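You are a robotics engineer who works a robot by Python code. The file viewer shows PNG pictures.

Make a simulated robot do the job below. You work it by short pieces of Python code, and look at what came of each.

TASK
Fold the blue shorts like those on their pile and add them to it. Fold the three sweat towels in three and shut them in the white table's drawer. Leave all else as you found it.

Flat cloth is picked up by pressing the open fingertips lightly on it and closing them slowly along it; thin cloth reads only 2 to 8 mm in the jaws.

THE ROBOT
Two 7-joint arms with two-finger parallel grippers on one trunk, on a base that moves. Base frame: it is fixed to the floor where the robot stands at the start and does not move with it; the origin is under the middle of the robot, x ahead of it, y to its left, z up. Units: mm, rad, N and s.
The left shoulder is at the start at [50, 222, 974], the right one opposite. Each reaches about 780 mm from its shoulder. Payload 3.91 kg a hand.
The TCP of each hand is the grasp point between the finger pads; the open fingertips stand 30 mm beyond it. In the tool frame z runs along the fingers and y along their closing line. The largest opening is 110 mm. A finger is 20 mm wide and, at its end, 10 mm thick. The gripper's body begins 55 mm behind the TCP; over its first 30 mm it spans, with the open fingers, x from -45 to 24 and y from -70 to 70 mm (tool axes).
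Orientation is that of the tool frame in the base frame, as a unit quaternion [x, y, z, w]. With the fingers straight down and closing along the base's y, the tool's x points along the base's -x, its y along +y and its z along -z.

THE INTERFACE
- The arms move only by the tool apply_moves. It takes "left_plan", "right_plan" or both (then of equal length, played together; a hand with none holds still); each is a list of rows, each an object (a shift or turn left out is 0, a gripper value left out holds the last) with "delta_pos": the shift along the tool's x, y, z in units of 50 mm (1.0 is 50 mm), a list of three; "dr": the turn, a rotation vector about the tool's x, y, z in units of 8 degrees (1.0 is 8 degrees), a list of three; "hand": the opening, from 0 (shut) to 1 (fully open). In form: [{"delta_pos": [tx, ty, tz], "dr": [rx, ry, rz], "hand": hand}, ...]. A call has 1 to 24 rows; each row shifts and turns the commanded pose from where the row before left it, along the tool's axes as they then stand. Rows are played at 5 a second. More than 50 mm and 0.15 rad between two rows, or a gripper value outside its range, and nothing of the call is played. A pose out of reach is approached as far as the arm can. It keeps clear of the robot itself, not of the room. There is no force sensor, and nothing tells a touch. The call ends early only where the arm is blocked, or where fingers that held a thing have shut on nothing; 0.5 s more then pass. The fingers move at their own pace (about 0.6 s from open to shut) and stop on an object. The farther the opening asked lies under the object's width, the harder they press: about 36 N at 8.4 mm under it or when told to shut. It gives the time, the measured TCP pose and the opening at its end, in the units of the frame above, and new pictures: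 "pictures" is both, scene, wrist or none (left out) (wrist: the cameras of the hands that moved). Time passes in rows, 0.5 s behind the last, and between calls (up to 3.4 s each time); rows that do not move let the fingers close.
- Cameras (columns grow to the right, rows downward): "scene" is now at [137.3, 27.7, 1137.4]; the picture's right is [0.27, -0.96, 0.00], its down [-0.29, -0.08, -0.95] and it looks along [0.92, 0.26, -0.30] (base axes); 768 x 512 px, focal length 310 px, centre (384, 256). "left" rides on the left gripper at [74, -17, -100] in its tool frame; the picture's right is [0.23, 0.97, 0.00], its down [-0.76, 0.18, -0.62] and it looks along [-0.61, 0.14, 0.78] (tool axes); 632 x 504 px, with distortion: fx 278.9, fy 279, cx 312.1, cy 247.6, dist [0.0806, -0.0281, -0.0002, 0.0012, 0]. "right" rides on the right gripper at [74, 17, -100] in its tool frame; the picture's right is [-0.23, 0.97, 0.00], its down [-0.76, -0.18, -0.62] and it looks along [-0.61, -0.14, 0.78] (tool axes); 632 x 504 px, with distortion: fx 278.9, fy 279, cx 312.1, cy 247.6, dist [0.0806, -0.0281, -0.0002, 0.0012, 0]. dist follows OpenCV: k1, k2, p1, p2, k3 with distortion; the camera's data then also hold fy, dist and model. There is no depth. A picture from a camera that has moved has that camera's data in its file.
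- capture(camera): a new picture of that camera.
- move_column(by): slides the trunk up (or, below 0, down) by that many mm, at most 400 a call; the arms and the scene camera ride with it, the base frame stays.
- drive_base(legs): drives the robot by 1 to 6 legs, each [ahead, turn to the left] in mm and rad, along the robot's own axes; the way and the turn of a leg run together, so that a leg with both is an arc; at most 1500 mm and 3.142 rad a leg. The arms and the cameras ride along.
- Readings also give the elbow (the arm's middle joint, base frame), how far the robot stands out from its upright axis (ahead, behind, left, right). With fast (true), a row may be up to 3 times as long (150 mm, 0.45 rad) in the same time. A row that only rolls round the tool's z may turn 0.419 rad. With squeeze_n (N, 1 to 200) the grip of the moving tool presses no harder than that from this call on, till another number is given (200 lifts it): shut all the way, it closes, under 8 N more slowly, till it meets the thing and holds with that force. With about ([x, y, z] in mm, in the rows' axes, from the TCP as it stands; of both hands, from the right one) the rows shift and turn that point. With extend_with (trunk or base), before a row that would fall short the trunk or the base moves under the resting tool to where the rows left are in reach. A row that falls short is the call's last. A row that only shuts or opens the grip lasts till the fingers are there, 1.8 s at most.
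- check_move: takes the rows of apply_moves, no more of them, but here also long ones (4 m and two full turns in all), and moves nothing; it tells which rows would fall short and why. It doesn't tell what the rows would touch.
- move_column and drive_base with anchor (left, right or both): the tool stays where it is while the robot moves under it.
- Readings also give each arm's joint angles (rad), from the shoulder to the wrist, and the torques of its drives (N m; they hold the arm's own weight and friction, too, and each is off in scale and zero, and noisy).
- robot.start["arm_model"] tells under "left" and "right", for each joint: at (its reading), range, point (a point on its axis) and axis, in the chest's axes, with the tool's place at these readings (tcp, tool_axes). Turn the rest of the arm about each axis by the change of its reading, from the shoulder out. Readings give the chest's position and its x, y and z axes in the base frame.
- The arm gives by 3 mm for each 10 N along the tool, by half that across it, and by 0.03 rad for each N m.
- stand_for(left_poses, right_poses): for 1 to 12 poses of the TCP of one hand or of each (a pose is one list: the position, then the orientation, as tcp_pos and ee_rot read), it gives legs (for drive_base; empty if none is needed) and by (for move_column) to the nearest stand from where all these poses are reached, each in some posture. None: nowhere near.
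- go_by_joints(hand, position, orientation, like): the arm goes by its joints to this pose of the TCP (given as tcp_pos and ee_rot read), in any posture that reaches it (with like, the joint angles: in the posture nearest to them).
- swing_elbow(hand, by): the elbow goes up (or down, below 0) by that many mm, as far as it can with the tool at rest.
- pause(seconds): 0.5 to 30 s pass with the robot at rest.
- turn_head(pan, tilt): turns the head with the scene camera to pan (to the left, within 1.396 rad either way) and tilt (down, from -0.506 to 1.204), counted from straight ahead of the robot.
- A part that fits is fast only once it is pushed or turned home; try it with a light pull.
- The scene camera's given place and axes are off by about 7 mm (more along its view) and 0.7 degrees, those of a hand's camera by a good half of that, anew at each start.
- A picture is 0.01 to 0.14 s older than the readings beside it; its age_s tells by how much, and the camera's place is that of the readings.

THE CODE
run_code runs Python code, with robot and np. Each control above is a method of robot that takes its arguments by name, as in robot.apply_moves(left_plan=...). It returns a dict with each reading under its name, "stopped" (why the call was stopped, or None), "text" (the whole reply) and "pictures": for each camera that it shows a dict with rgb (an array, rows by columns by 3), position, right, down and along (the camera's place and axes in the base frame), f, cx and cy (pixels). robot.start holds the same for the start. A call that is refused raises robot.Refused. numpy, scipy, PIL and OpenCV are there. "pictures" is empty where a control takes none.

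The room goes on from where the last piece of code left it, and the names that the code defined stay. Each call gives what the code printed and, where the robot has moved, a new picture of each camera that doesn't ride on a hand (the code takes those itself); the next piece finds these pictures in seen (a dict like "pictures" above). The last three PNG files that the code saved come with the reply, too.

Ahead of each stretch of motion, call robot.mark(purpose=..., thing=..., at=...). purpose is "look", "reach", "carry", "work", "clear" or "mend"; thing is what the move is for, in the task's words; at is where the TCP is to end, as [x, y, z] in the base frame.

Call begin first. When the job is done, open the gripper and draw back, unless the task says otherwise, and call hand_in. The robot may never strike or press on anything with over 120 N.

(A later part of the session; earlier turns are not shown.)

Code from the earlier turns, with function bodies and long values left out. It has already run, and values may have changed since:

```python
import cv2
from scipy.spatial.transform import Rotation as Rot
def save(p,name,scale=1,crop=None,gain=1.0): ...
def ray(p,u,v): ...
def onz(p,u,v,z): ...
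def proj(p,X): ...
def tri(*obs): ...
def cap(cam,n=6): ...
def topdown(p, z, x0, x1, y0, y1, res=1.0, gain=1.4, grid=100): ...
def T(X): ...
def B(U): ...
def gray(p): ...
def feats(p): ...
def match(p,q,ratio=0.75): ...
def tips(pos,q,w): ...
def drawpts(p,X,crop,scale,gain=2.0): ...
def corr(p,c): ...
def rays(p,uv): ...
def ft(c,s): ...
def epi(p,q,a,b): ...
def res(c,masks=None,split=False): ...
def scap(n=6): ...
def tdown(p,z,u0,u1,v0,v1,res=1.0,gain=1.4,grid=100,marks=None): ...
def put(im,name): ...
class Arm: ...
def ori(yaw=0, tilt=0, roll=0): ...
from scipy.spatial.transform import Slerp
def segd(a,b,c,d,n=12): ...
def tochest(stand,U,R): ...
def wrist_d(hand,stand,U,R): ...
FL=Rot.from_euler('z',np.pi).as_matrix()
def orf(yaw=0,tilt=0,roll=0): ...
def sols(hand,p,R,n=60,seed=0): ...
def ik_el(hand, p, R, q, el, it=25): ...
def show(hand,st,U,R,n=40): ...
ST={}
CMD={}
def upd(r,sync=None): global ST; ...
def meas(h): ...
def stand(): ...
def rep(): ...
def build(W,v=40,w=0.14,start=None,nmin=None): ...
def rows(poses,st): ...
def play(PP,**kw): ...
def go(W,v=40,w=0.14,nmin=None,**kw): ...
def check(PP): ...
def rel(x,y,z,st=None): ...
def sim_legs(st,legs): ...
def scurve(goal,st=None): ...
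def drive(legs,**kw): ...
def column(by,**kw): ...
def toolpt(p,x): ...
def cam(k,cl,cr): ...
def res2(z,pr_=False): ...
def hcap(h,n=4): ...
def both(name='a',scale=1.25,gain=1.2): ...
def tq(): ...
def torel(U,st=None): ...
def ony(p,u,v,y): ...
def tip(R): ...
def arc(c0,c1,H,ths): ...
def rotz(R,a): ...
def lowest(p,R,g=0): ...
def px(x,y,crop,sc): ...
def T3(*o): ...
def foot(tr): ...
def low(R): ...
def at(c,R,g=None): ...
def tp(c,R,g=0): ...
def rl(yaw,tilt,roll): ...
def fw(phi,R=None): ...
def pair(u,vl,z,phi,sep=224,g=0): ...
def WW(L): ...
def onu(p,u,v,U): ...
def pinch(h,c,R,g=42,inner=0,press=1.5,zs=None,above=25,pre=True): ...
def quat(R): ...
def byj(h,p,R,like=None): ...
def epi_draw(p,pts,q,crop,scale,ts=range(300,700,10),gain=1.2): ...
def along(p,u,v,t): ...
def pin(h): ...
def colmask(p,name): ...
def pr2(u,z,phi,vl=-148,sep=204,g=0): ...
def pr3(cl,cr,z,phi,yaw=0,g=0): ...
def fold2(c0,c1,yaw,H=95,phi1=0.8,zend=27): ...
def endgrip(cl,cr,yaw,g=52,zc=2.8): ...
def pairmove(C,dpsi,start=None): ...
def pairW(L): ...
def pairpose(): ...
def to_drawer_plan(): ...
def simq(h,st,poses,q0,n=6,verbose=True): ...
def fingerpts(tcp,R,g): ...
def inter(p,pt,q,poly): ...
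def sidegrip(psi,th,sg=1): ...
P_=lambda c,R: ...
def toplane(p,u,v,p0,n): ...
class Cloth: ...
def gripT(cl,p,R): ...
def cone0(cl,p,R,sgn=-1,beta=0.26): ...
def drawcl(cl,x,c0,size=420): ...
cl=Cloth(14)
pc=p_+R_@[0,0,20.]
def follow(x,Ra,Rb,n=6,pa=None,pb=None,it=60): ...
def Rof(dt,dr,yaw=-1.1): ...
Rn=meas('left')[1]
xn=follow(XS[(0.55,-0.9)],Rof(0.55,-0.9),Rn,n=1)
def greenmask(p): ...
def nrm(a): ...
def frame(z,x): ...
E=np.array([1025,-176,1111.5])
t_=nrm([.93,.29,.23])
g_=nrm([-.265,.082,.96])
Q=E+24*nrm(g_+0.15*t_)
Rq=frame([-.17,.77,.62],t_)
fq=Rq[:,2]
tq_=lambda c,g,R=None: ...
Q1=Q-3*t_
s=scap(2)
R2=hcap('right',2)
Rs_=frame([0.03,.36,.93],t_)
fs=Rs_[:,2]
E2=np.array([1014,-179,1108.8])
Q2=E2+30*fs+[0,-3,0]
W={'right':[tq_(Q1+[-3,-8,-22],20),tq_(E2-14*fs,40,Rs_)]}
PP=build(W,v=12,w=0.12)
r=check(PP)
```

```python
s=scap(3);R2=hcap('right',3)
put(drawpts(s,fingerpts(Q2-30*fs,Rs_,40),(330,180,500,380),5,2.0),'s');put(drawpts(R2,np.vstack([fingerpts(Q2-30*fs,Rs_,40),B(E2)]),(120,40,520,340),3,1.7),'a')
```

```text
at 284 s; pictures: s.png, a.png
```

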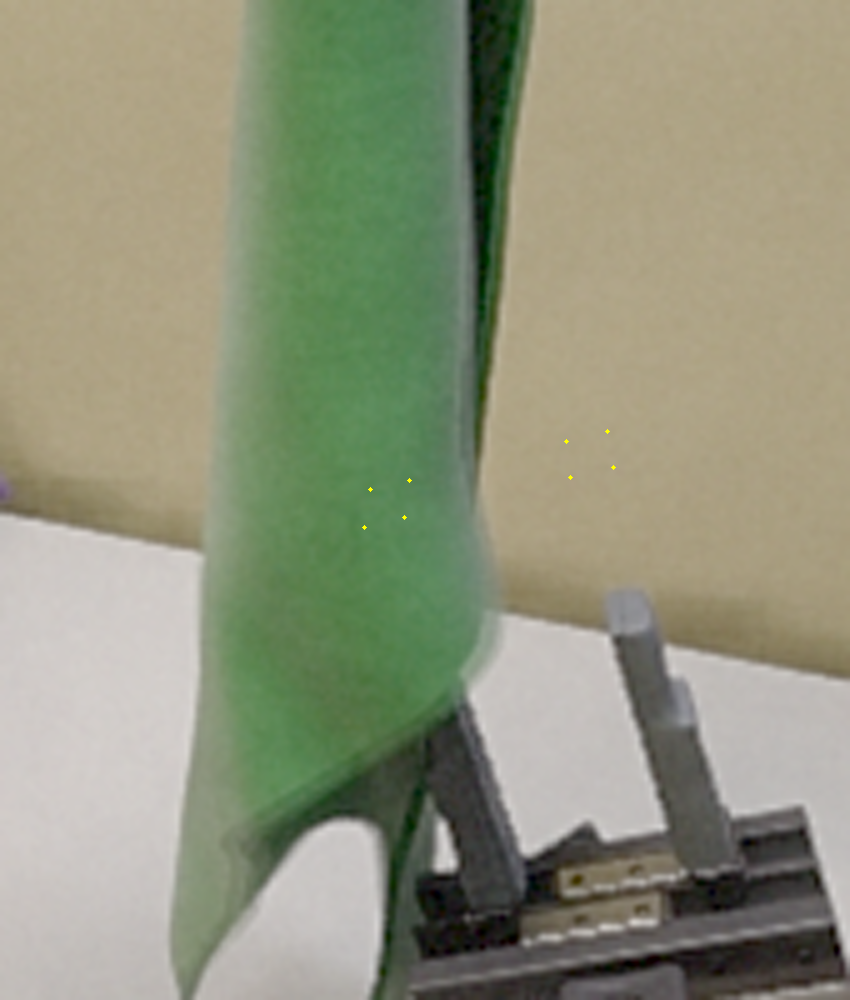

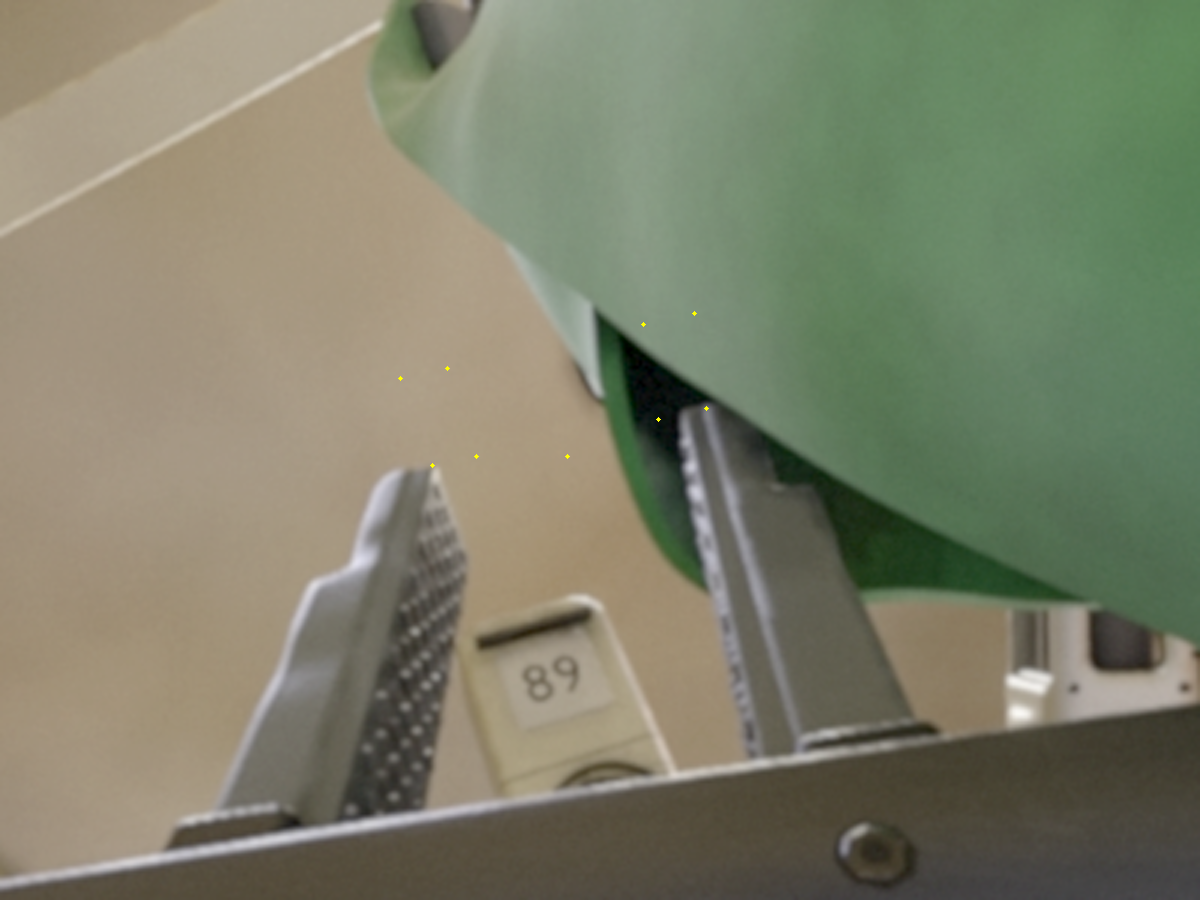

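```python
Q3=Q2+[-1,7,0]
go({'right':[tq_(Q3-24*fs,40,Rs_),tq_(Q3,38,Rs_),tq_(Q3+[0,1,1],12,Rs_),tq_(Q3+[-1,1,1],0,Rs_),tq_(Q3+[-2,0,1],0,Rs_)]},v=[10,10,8,8,8],nmin=[1,2,2,1,2]);rep()
if 1.5<ST['right_grip_width']<6:
    Ra_=Rot.from_euler('z',-0.35).as_matrix()@Rs_;Rb_=Rot.from_euler('z',-0.7).as_matrix()@Rs_
    PP=build({'right':[tq_(Q3+[-45,-5,5],0,Ra_),tq_(Q3+[-72,-5,16],0,Rb_)]},v=12,w=0.1);r=check(PP)
    if 'every row' in r['text']:
        robot.mark(purpose='work',thing='green sweat towel',at=B(PP['right'][-1][0]).tolist())
        play(PP);rep()
s=scap(2);R2=hcap('right',2)
save(s,'s',3,crop=(300,50,560,420),gain=1.9);save(R2,'a',2,gain=1.6)
```

```text
t 286.4 stopped None stand [ 554.99 -246.55    0.01 1198.4 ]
  left [1072.8 -112.7 1355.9] err [ 1.  -0.4  0.7] rot err 0.005 grip 3.6 q [ 2.07  0.6  -1.34  1.18  2.05 -1.51  0.83] el [ 822.  129. 1326.]
  right [1011.4 -174.5 1109.8] err [0.4 0.5 0. ] rot err 0.007 grip 3.0 q [ 0.62 -0.08 -0.83  1.01  0.14  1.36 -0.53] el [ 789. -430.  967.]
8 rows: every row is in reach
t 289.0 stopped None stand [ 554.99 -246.55    0.01 1197.9 ]
  left [1072.7 -112.8 1355.9] err [ 0.9 -0.5  0.7] rot err 0.005 grip 3.6 q [ 2.08  0.6  -1.34  1.17  2.05 -1.51  0.83] el [ 822.  128. 1326.]
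  right [ 934.4 -176.6 1125.1] err [0.1 0.3 0.3] rot err 0.003 grip 3.0 q [ 0.25 -0.07 -0.81  1.54  0.16  1.01 -1.34] el [ 691. -436.  914.]
at 290 s; pictures: scene, s.png, a.png
```

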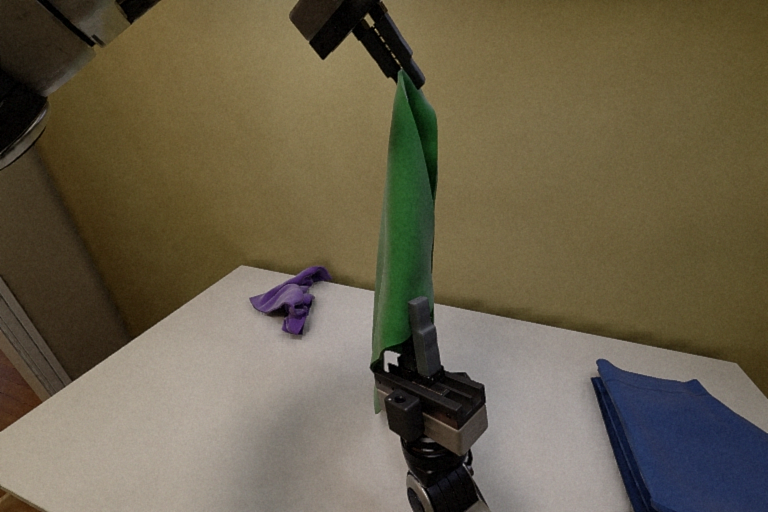

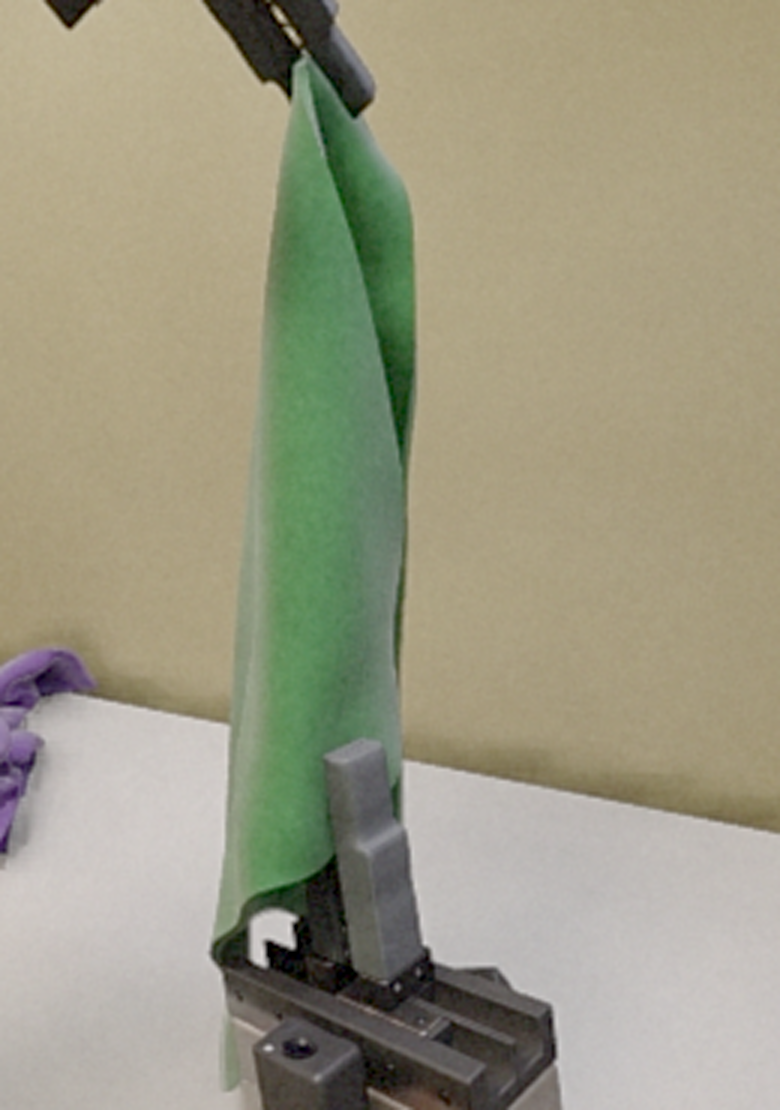

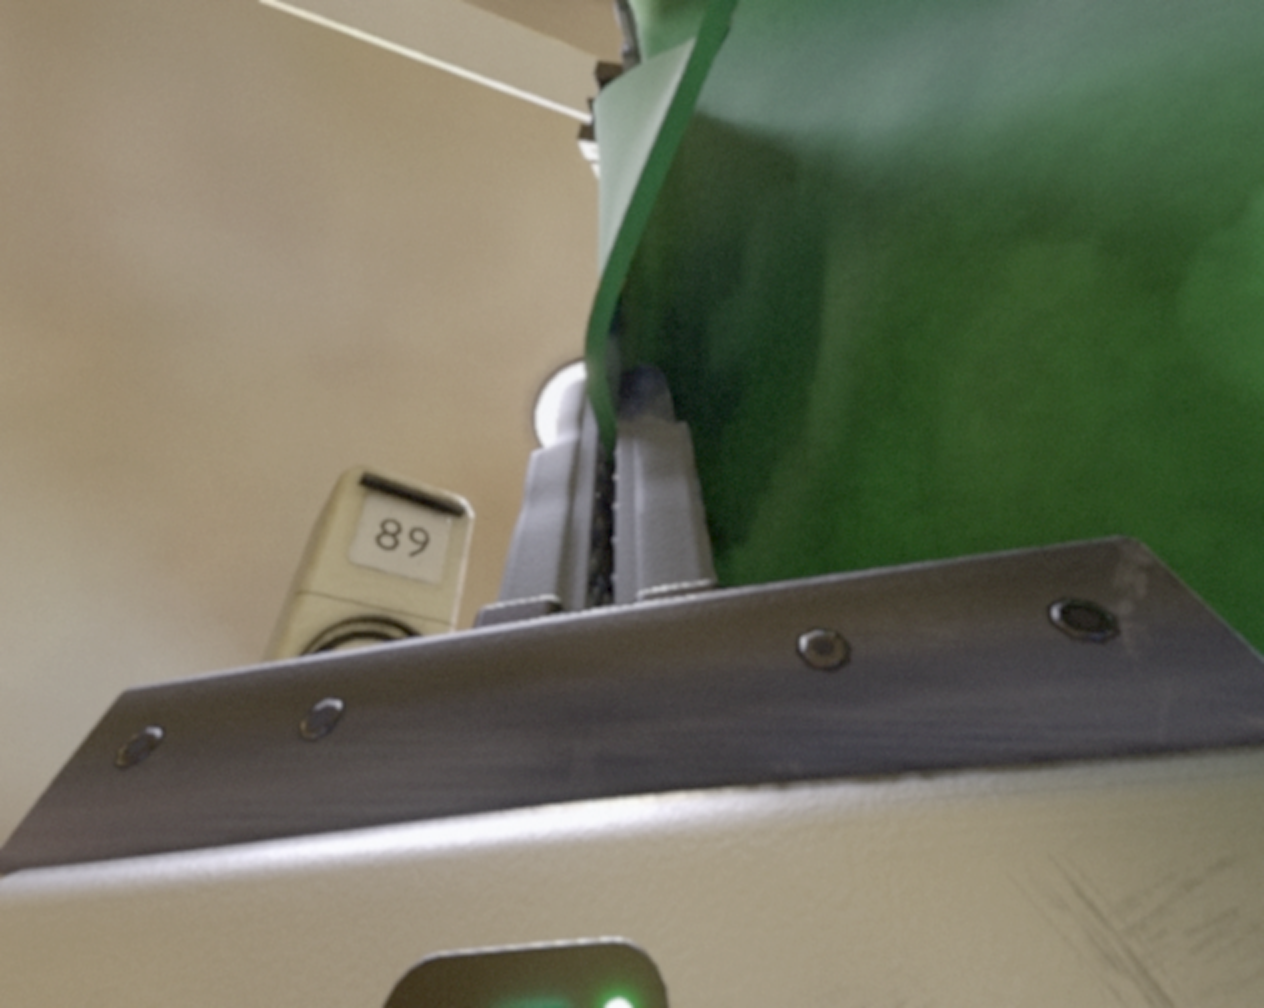

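```python
from scipy.interpolate import RegularGridInterpolator as RGI
def mat(cl,x): return RGI((np.linspace(0,278,cl.ns),np.linspace(0,450,cl.nl)),x.reshape(cl.ns,cl.nl,3))
ims=[];CAND={}
for a in[(0.58,-0.85,-1.1),(0.45,-0.7,-0.9),(0.45,-1.2,-0.9),(0.7,-0.7,-0.7)]:
    x=follow(xn,Rn,Rof(*a),n=3);CAND[a]=x;M=mat(cl,x)
    P=M([(250,80),(250,20),(278,0),(278,80),(230,80),(250,70),(250,90)])
    print(a,'grip now',P[0].round(),'final',P[1].round(),'D',P[2].round(),'gen',nrm(P[4]-P[3]).round(2),'tan',nrm(P[5]-P[6]).round(2))
    im=drawcl(cl,x,pc,330);cv2.putText(im,str(a),(5,15),0,0.5,(0,0,0),1);ims.append(im)
put(np.hstack(ims),'t');print(pin('right'),CMD['right'][1].round(2))
```

```text
(0.58, -0.85, -1.1) grip now [ 983. -136. 1128.] final [ 996. -184. 1160.] D [1009. -212. 1145.] gen [0.21 0.54 0.82] tan [-0.06 -0.82  0.57]
(0.45, -0.7, -0.9) grip now [ 986. -135. 1125.] final [1000. -184. 1156.] D [1013. -212. 1141.] gen [0.2  0.53 0.83] tan [-0.05 -0.83  0.55]
(0.45, -1.2, -0.9) grip now [ 980. -149. 1135.] final [1006. -192. 1166.] D [1027. -215. 1151.] gen [0.07 0.57 0.82] tan [ 0.19 -0.81  0.56]
(0.7, -0.7, -0.7) grip now [1004. -171. 1123.] final [1025. -216. 1155.] D [1043. -241. 1141.] gen [0.04 0.56 0.83] tan [ 0.11 -0.82  0.56]
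[ 941.39 -169.69 1150.9 ] [[ 0.86  0.44  0.26]
 [-0.5   0.83  0.26]
 [-0.1  -0.35  0.93]]
at 290 s; pictures: t.png
```

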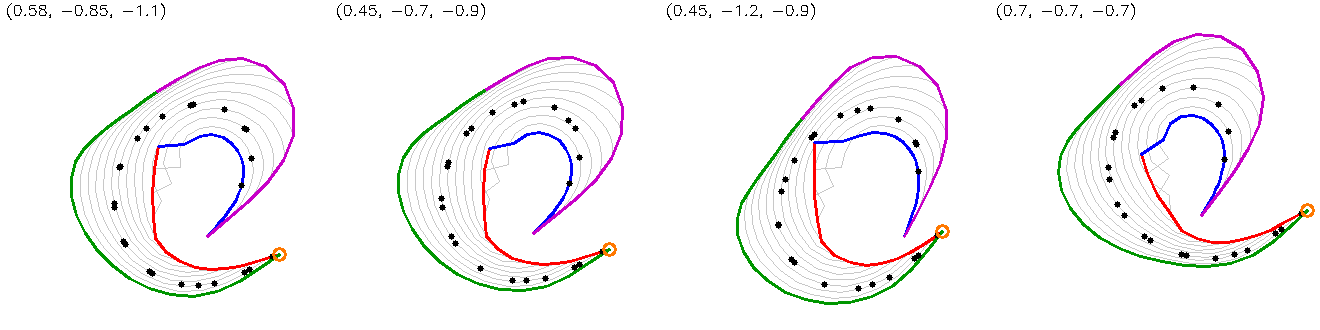

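```python
Rf_=frame([0.08,.55,.83],[0.05,-.82,.56]);Rm=Slerp([0,1],Rot.from_matrix([CMD['right'][1],Rf_]))(0.55).as_matrix()
lp=lambda a:(pc-Rof(*a)@[0,0,20.],Rof(*a),0)
W={'left':[lp((-0.1,-0.7,-0.45)),lp((0.68,-0.72,-0.75))],'right':[tq_((952,-182,1146),0,Rm),tq_((986,-172,1127),0,Rf_)]}
simq('right',stand(),[w[:2] for w in W['right']]+[tq_((1020,-216,1155),0,Rf_)[:2],tq_((1140,-365,1300),0,sidegrip(-0.5,0.9,-1)@FL)[:2]],ST['right_joint angles'])
simq('left',stand(),[w[:2] for w in W['left']],ST['left_joint angles'])
PP=build(W,v=12,w=0.1);r=check(PP)
```

```text
right [ 948. -194. 1119.] q [ 0.29  0.01 -0.7   1.52 -0.08  1.05 -1.69] err 0.001 el [ 150. -211. -281.] wd 452
  right [ 984. -189. 1102.] q [ 0.38  0.   -0.61  1.39 -0.26  1.06 -2.01] err 0.001 el [ 174. -211. -271.] wd 475
  right [1018. -233. 1130.] q [ 0.46  0.08 -0.55  1.4  -0.22  1.05 -1.9 ] err 0.001 el [ 197. -235. -259.] wd 474
  right [1124. -388. 1309.] q [ 2.23  0.87 -1.97  1.52 -0.5   0.57 -0.3 ] err 0.001 el [ 218. -438.  119.] wd 451
  left [1067. -110. 1349.] q [ 1.94  0.88 -1.26  1.64  1.89 -1.02  0.8 ] err 0.000 el [238. 440.  78.] wd 429
  left [1062. -112. 1338.] q [ 1.63  1.06 -1.21  2.08  0.68 -0.46  1.75] err 0.001 el [211. 473.  16.] wd 331
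13 rows: every row is in reach
at 291 s; pictures: scene
```

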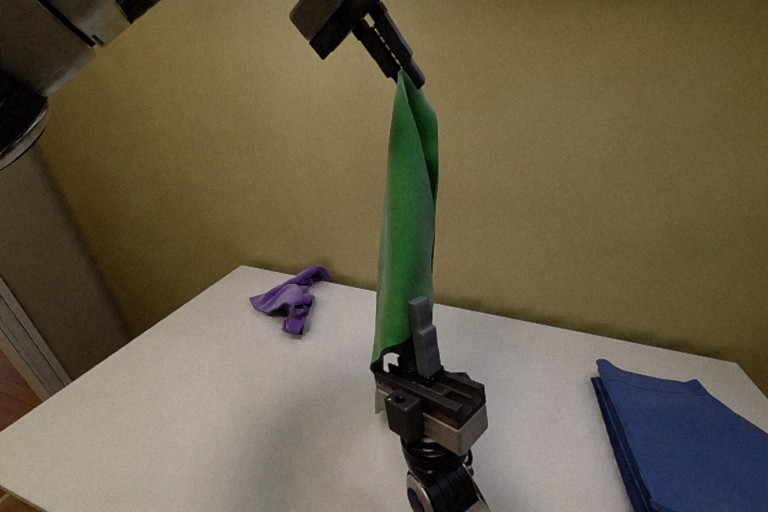

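```python
W['left'][-1]=lp((0.65,-0.75,-0.85));PP=build(W,v=12,w=0.1)
robot.mark(purpose='work',thing='green sweat towel',at=B(W['right'][-1][0]).tolist())
play(PP);rep()
s=scap(2);R2=hcap('right',2)
save(s,'s',3,crop=(300,50,560,420),gain=1.9);save(R2,'a',2,gain=1.6)
```

```text
t 293.8 stopped None stand [ 554.99 -246.55    0.01 1198.6 ]
  left [1064.1 -111.  1339.4] err [ 0.4 -0.8  1.1] rot err 0.002 grip 3.6 q [ 1.65  1.07 -1.23  2.    1.11 -0.33  1.38] el [ 757.  228. 1217.]
  right [ 983.9 -188.4 1101.7] err [ 0.3  0.1 -0.4] rot err 0.005 grip 3.0 q [ 0.38 -0.   -0.62  1.37 -0.26  1.07 -2.01] el [ 732. -457.  929.]
at 295 s; pictures: scene, s.png, a.png
```

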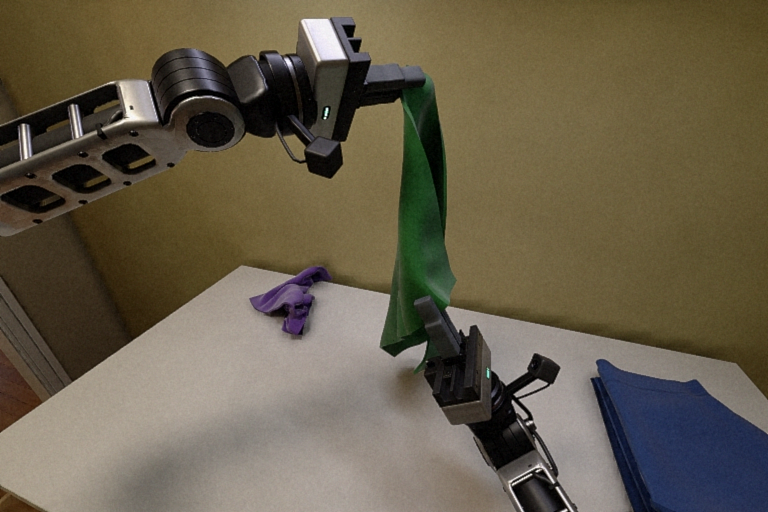

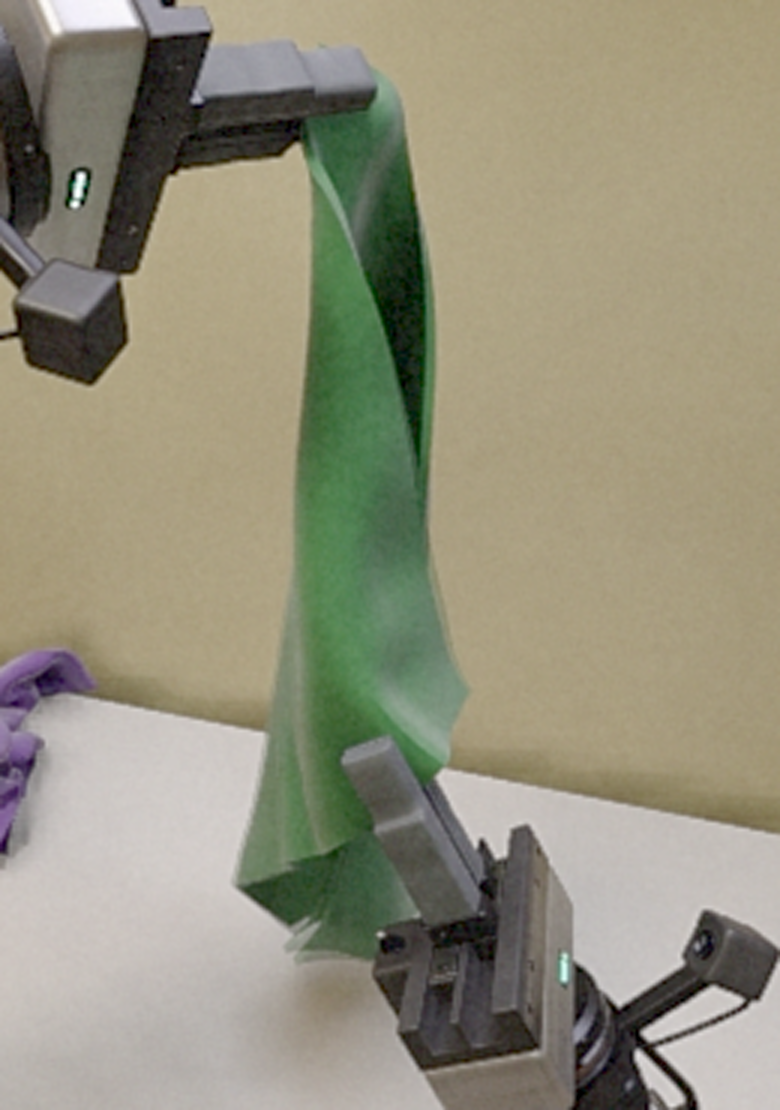

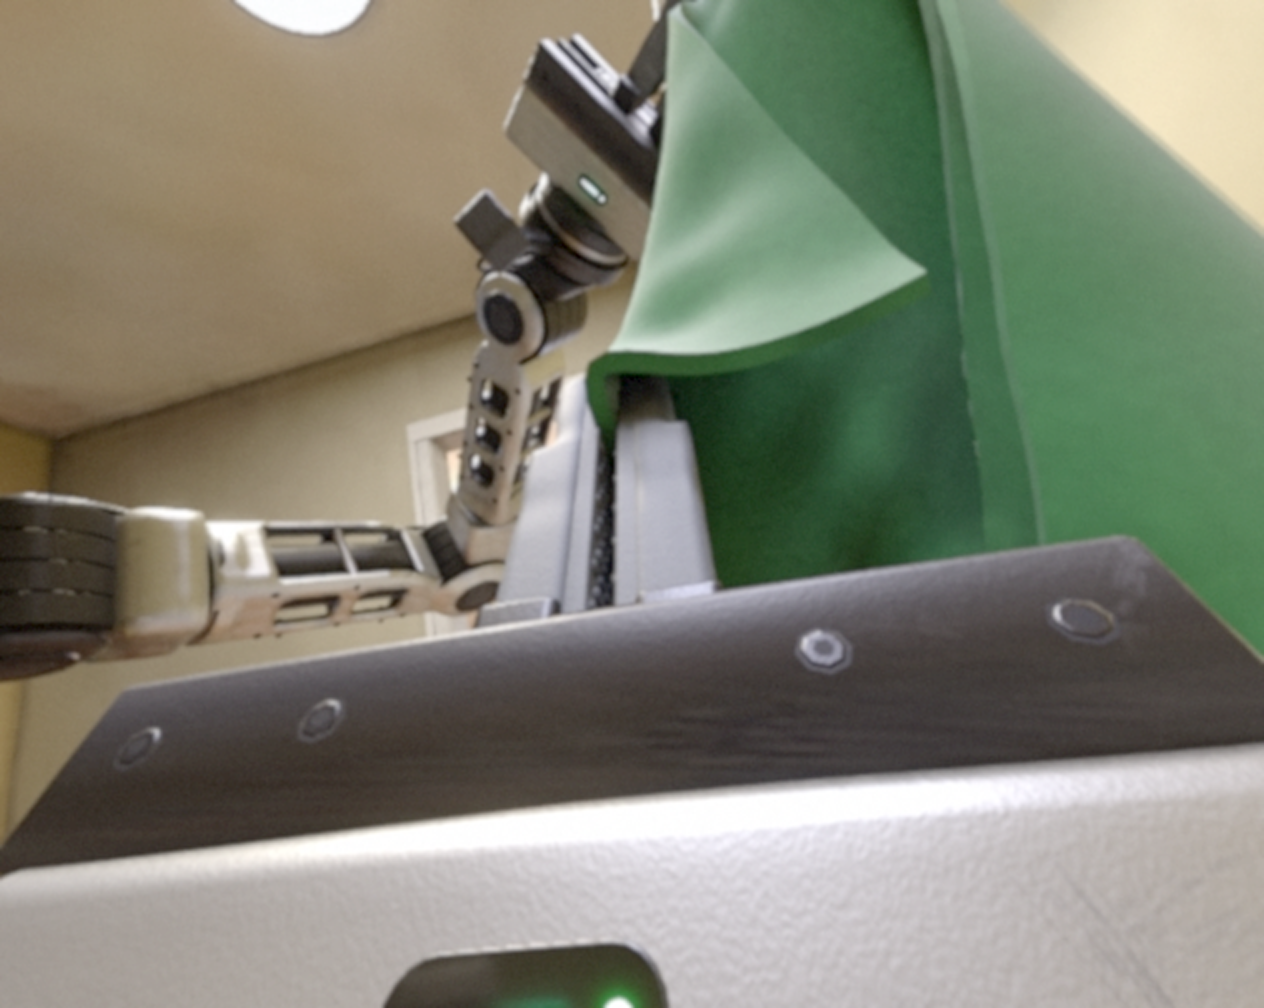

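```python
s=scap(4);R2=hcap('right',4)
cA_=(380,170,500,350);save(s,'s',7,crop=cA_,gain=2.0);save(R2,'a',3,crop=(230,0,632,300),gain=1.6)
```

```text
at 300 s; pictures: s.png, a.png
```

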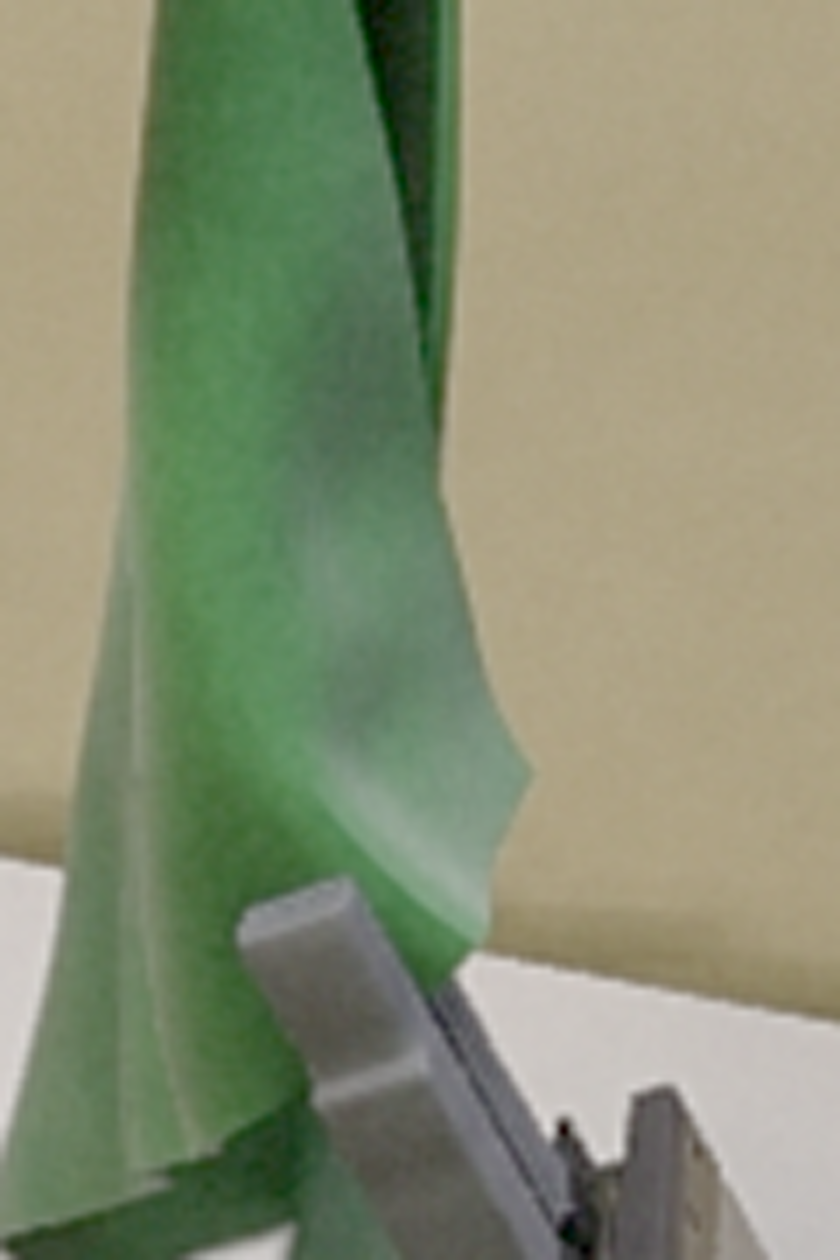

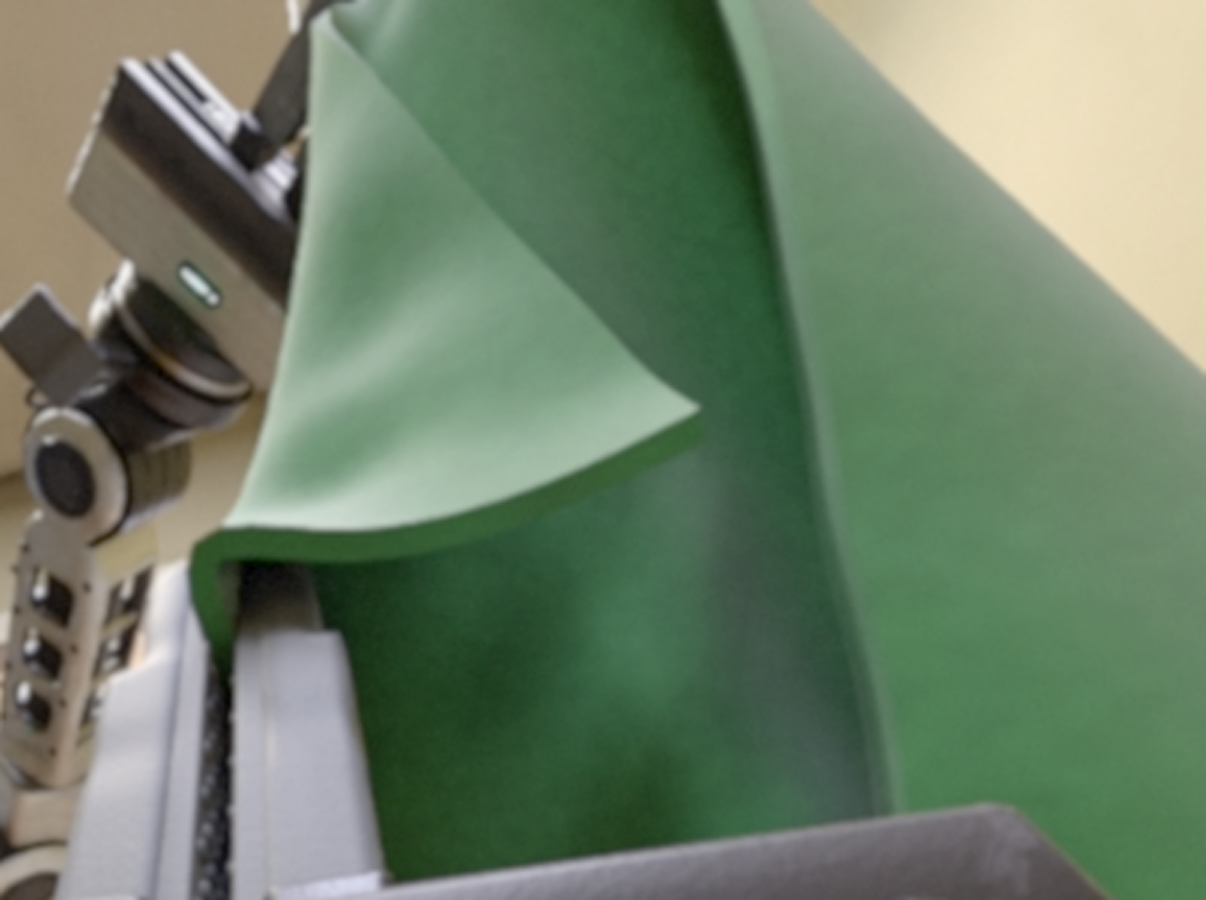

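```python
cB_=(230,0,632,300)
print('D',T3((s,*px(533,772,cA_,7)),(R2,*px(703,412,cB_,3))))
polyS=[px(*q,cA_,7) for q in[(533,772),(500,850),(490,930),(470,960)]]
for pt in[(600,450),(450,512),(330,528),(225,530)]: print('long',inter(R2,px(*pt,cB_,3),s,polyS))
polyS=[px(*q,cA_,7) for q in[(533,772),(485,680),(440,480),(400,230),(355,0)]]
for pt in[(640,360),(560,275),(470,185),(400,100)]: print('short',inter(R2,px(*pt,cB_,3),s,polyS))
polyS=[px(*q,cA_,7) for q in[(440,0),(432,300),(420,450),(390,700),(340,1000),(295,1230)]]
for pt in[(740,50),(780,250),(815,480),(865,750)]: print('wall',inter(R2,px(*pt,cB_,3),s,polyS))
print(pin('right'),T(R2['position']))
```

```text
D (array([1047.1, -204.3, 1117.5]), array([0., 0.]))
long (array([1035.7, -203.1, 1117.4]), 0.07)
long (array([1017.4, -201.7, 1116.3]), 0.01)
long (array([1002.7, -202.5, 1118.6]), 0.04)
long (array([ 989.8, -203.1, 1122.4]), 0.04)
short (array([1048.6, -193.5, 1134.4]), 0.14)
short (array([1046.8, -186.3, 1158.1]), 0.05)
short (array([1042.5, -178.7, 1188.1]), 0.14)
short (array([1039.4, -170.8, 1221.6]), 0.09)
wall (array([1096.4, -169.6, 1206.1]), 0.11)
wall (array([1084.1, -173.3, 1160.1]), 0.06)
wall (array([1073.3, -173.8, 1119.8]), 0.18)
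wall (array([1063.8, -173. , 1080.1]), 0.33)
[ 985.84 -173.1  1125.34] [ 996.7  -297.14 1061.21]
at 300 s; pictures: none, as the robot has not moved
```

```python
p0=CMD['right'][0]+30*Rf_[:,2];ff=Rf_[:,2]
R_n=frame([0.2,.42,.88],[0.6,-.75,.2])
robot.mark(purpose='reach',thing='green sweat towel',at=B([1030,-205,1110]).tolist())
go({'right':[tq_(p0+[4,-1,-1],26,Rf_),tq_(p0-22*ff+[10,-3,-4],40,Rf_),tq_((1015,-207,1082),40,R_n)]},v=[8,12,12],w=0.1,nmin=[2,1,1]);rep()
```

```text
t 302.3 stopped None stand [ 554.99 -246.55    0.01 1198.6 ]
  left [1064.7 -110.7 1338.8] err [ 1.1 -0.5  0.5] rot err 0.004 grip 3.6 q [ 1.65  1.07 -1.23  2.    1.12 -0.33  1.37] el [ 757.  228. 1218.]
  right [1009.3 -219.7 1056.1] err [ 0.4 -0.1  0.6] rot err 0.004 grip 39.0 q [ 0.39  0.   -0.65  1.18 -0.01  1.23 -1.51] el [ 734. -459.  929.]
at 302 s; pictures: scene
```

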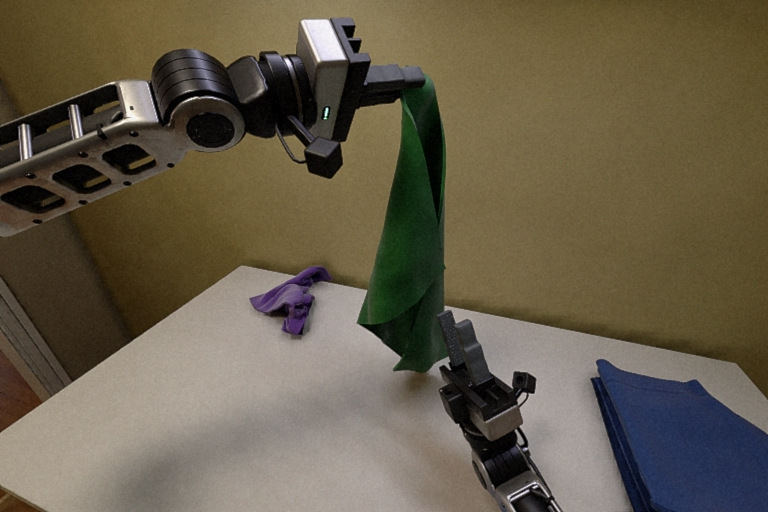

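```python
s=scap(3);R2=hcap('right',3)
save(s,'s',7,crop=cA_,gain=2.0);save(R2,'a',2,gain=1.6)
```

```text
at 305 s; pictures: s.png, a.png
```

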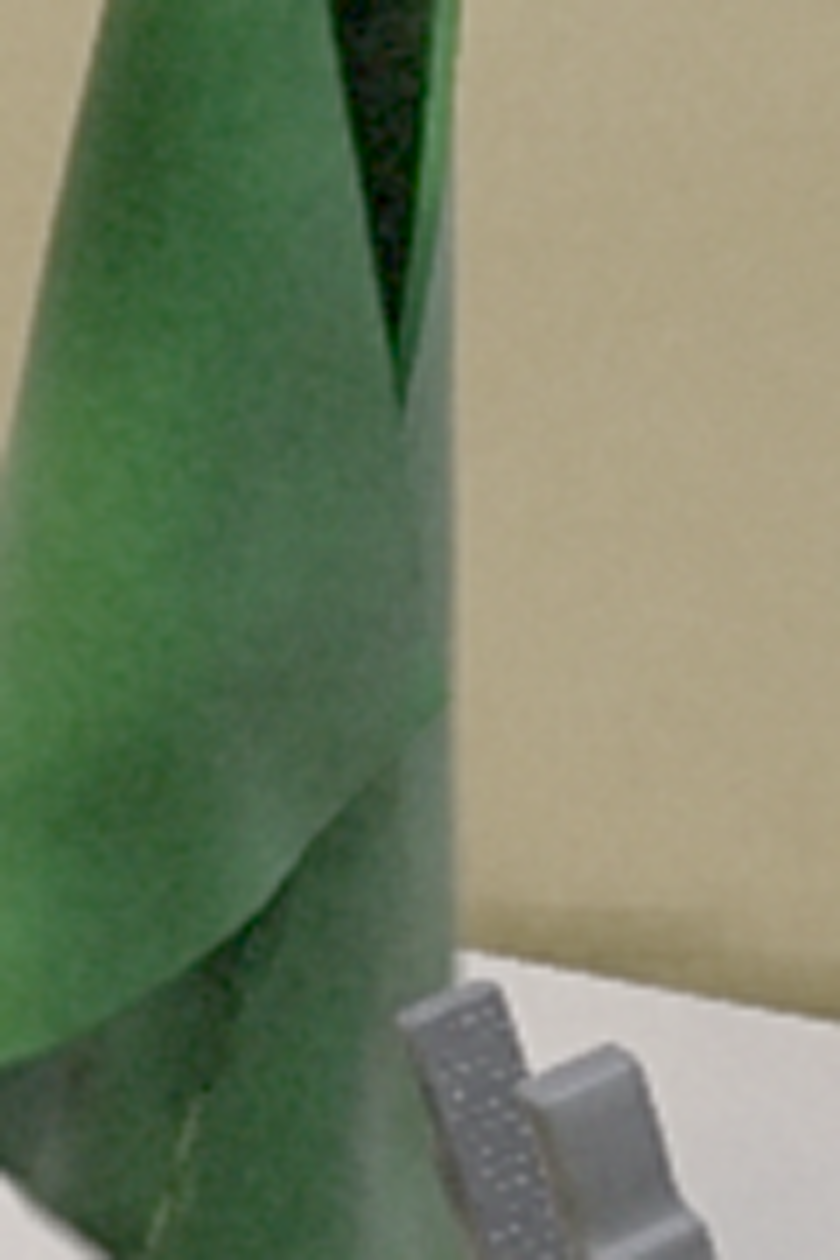

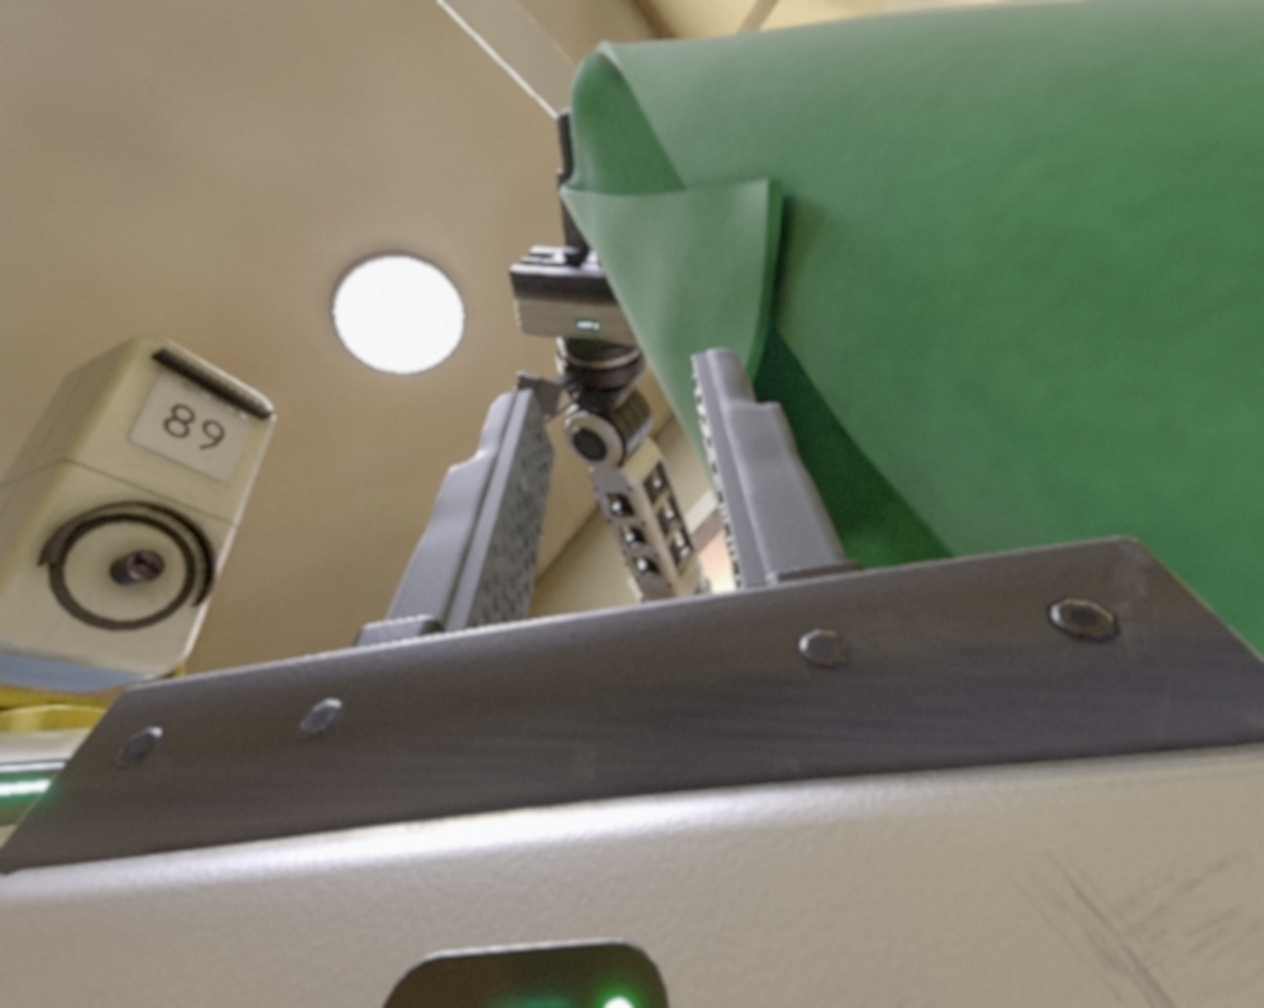

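```python
s=scap(4);R2=hcap('right',4);S5=s
cC_=(300,40,520,300)
save(s,'s',7,crop=(350,200,470,380),gain=2.2);save(R2,'a',4,crop=cC_,gain=1.8)
```

```text
at 306 s; pictures: s.png, a.png
```

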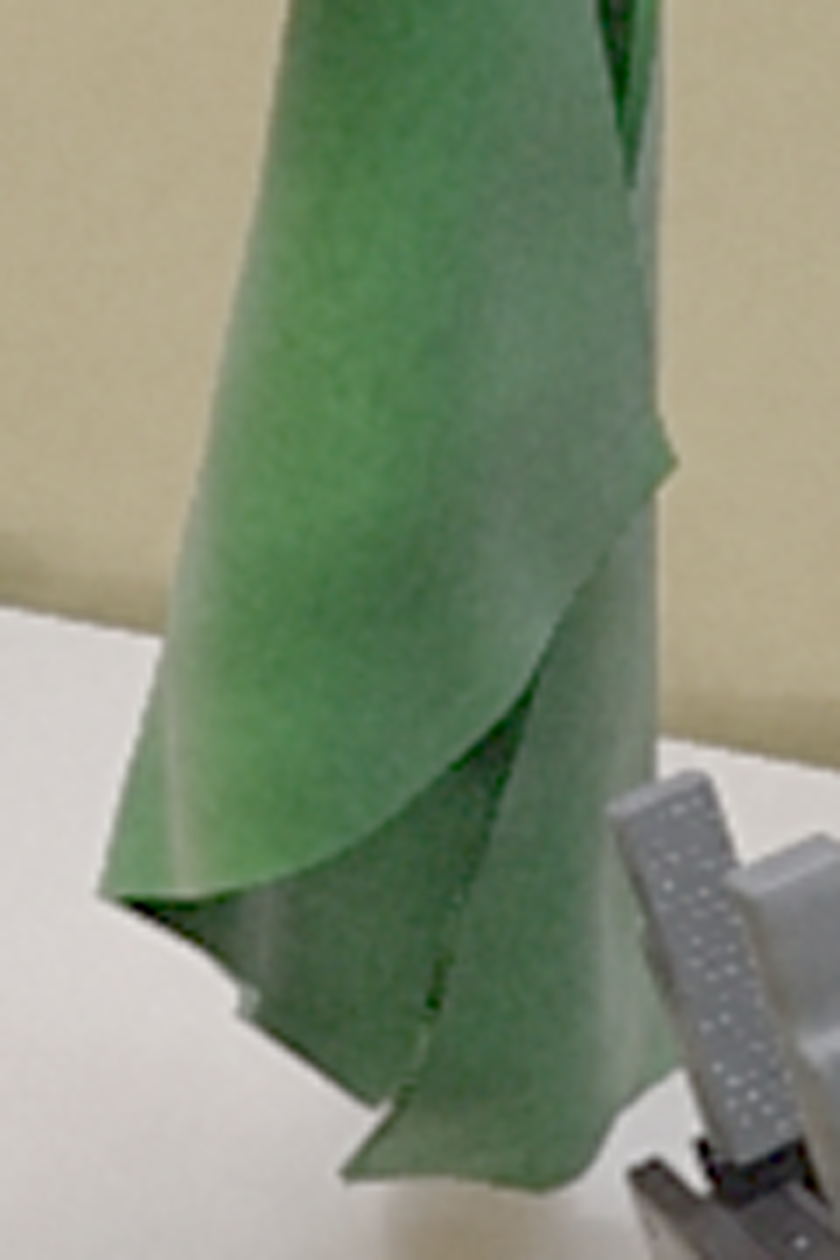

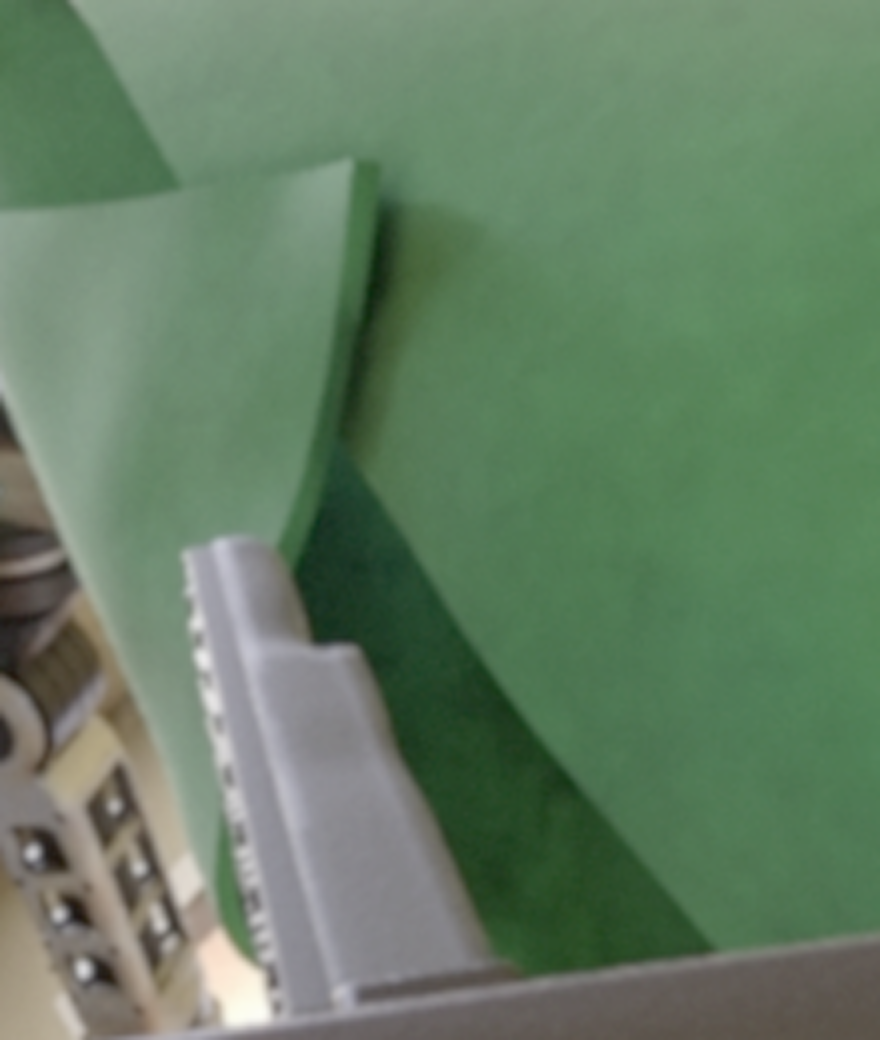

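```python
cD_=(350,200,470,380)
print('D',T3((s,*px(679,461,cD_,7)),(R2,*px(358,158,cC_,4))))
polyS=[px(*q,cD_,7) for q in[(679,461),(630,525),(575,595),(530,685),(450,770),(350,845),(200,895)]]
for pt in[(348,250),(335,350),(315,450),(285,545),(222,850)]: print('long',inter(R2,px(*pt,cC_,4),s,polyS))
polyS=[px(*q,cD_,7) for q in[(679,461),(658,400),(645,300),(630,180),(598,0)]]
for pt in[(270,178),(180,192),(90,204)]: print('short',inter(R2,px(*pt,cC_,4),s,polyS))
polyS=[px(*q,cD_,7) for q in[(650,0),(630,180),(590,450),(535,700),(470,900),(420,1060),(342,1176)]]
for pt in[(175,185),(345,450),(420,570),(510,705),(600,820),(715,945)]: print('wall',inter(R2,px(*pt,cC_,4),s,polyS))
print(T(R2['position']),T(s['position']))
```

```text
D (array([1086.3, -187.2, 1113.7]), array([0.5, 0.5]))
long (array([1077.4, -183. , 1108.3]), 0.04)
long (array([1067.5, -178.4, 1103.1]), 0.12)
long (array([1056.4, -173.7, 1098.6]), 0.05)
long (array([1044.3, -171. , 1093.9]), 0.08)
long (array([1001.9, -150.7, 1079.4]), 0.06)
short (array([1080.8, -182.1, 1131.5]), 0.0)
short (array([1074.2, -179. , 1151.6]), 0.02)
short (array([1066.1, -175.3, 1176.2]), 0.04)
wall (array([1076.1, -172.5, 1162.3]), 0.2)
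wall (array([1058.9, -169.9, 1097.1]), 0.35)
wall (array([1052.7, -168. , 1075.4]), 0.06)
wall (array([1046.8, -164.4, 1053.9]), 0.17)
wall (array([1043.1, -161.4, 1036.4]), 0.02)
wall (array([1040.4, -158.3, 1018.3]), 0.27)
[1045.44 -302.81  982.68] [ 697.64 -215.87 1336.05]
at 306 s; pictures: none, as the robot has not moved
```

```python
n3=nrm([-.34,-.94,.03]);f0=nrm([.42,-.135,.9]);f3=nrm(0.966*f0-0.26*n3);R3=frame(f3,np.cross(f0,n3)*np.sign(np.cross(f0,n3)[0]))
E3=np.array([1043,-170.5,1093.5]);Q4=E3+36*f0
print(R3.round(2),Q4)
W={'right':[tq_(E3-16*f3+2*n3,34,R3)]}
simq('right',stand(),[W['right'][0][:2],tq_(Q4,0,R3)[:2]],ST['right_joint angles'])
PP=build(W,v=12,w=0.1);r=check(PP)
if 'every row' in r['text']:
    robot.mark(purpose='reach',thing='green sweat towel',at=B(Q4-30*f3).tolist())
    play(PP);rep()
s=scap(3);R2=hcap('right',3)
put(drawpts(s,fingerpts(Q4-30*f3,R3,34),(330,180,500,380),5,2.0),'s');put(drawpts(R2,np.vstack([fingerpts(Q4-30*f3,R3,34),B(E3)]),(120,0,520,300),3,1.7),'a')
```

```text
[[ 0.84  0.22  0.49]
 [-0.32  0.94  0.11]
 [-0.44 -0.25  0.86]] [1058.09 -175.35 1125.83]
  right [1020. -178. 1054.] q [ 0.33 -0.22 -0.7   1.11  0.31  1.18 -1.07] err 0.000 el [ 156. -144. -267.] wd 519
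  right [1043. -179. 1100.] q [ 0.39 -0.23 -0.66  1.19  0.34  1.05 -1.08] err 0.000 el [ 173. -142. -260.] wd 508
9 rows: every row is in reach
t 308.0 stopped None stand [ 555.   -246.65    0.01 1198.1 ]
  left [1064.6 -110.9 1338.8] err [ 1.  -0.6  0.5] rot err 0.004 grip 3.6 q [ 1.65  1.07 -1.23  2.    1.12 -0.33  1.37] el [ 757.  228. 1217.]
  right [1019.9 -177.8 1053.8] err [ 0.3 -0.1 -0.1] rot err 0.003 grip 33.0 q [ 0.43 -0.14 -0.9   1.1   0.58  1.24 -1.2 ] el [ 738. -413.  937.]
at 308 s; pictures: scene, s.png, a.png
```

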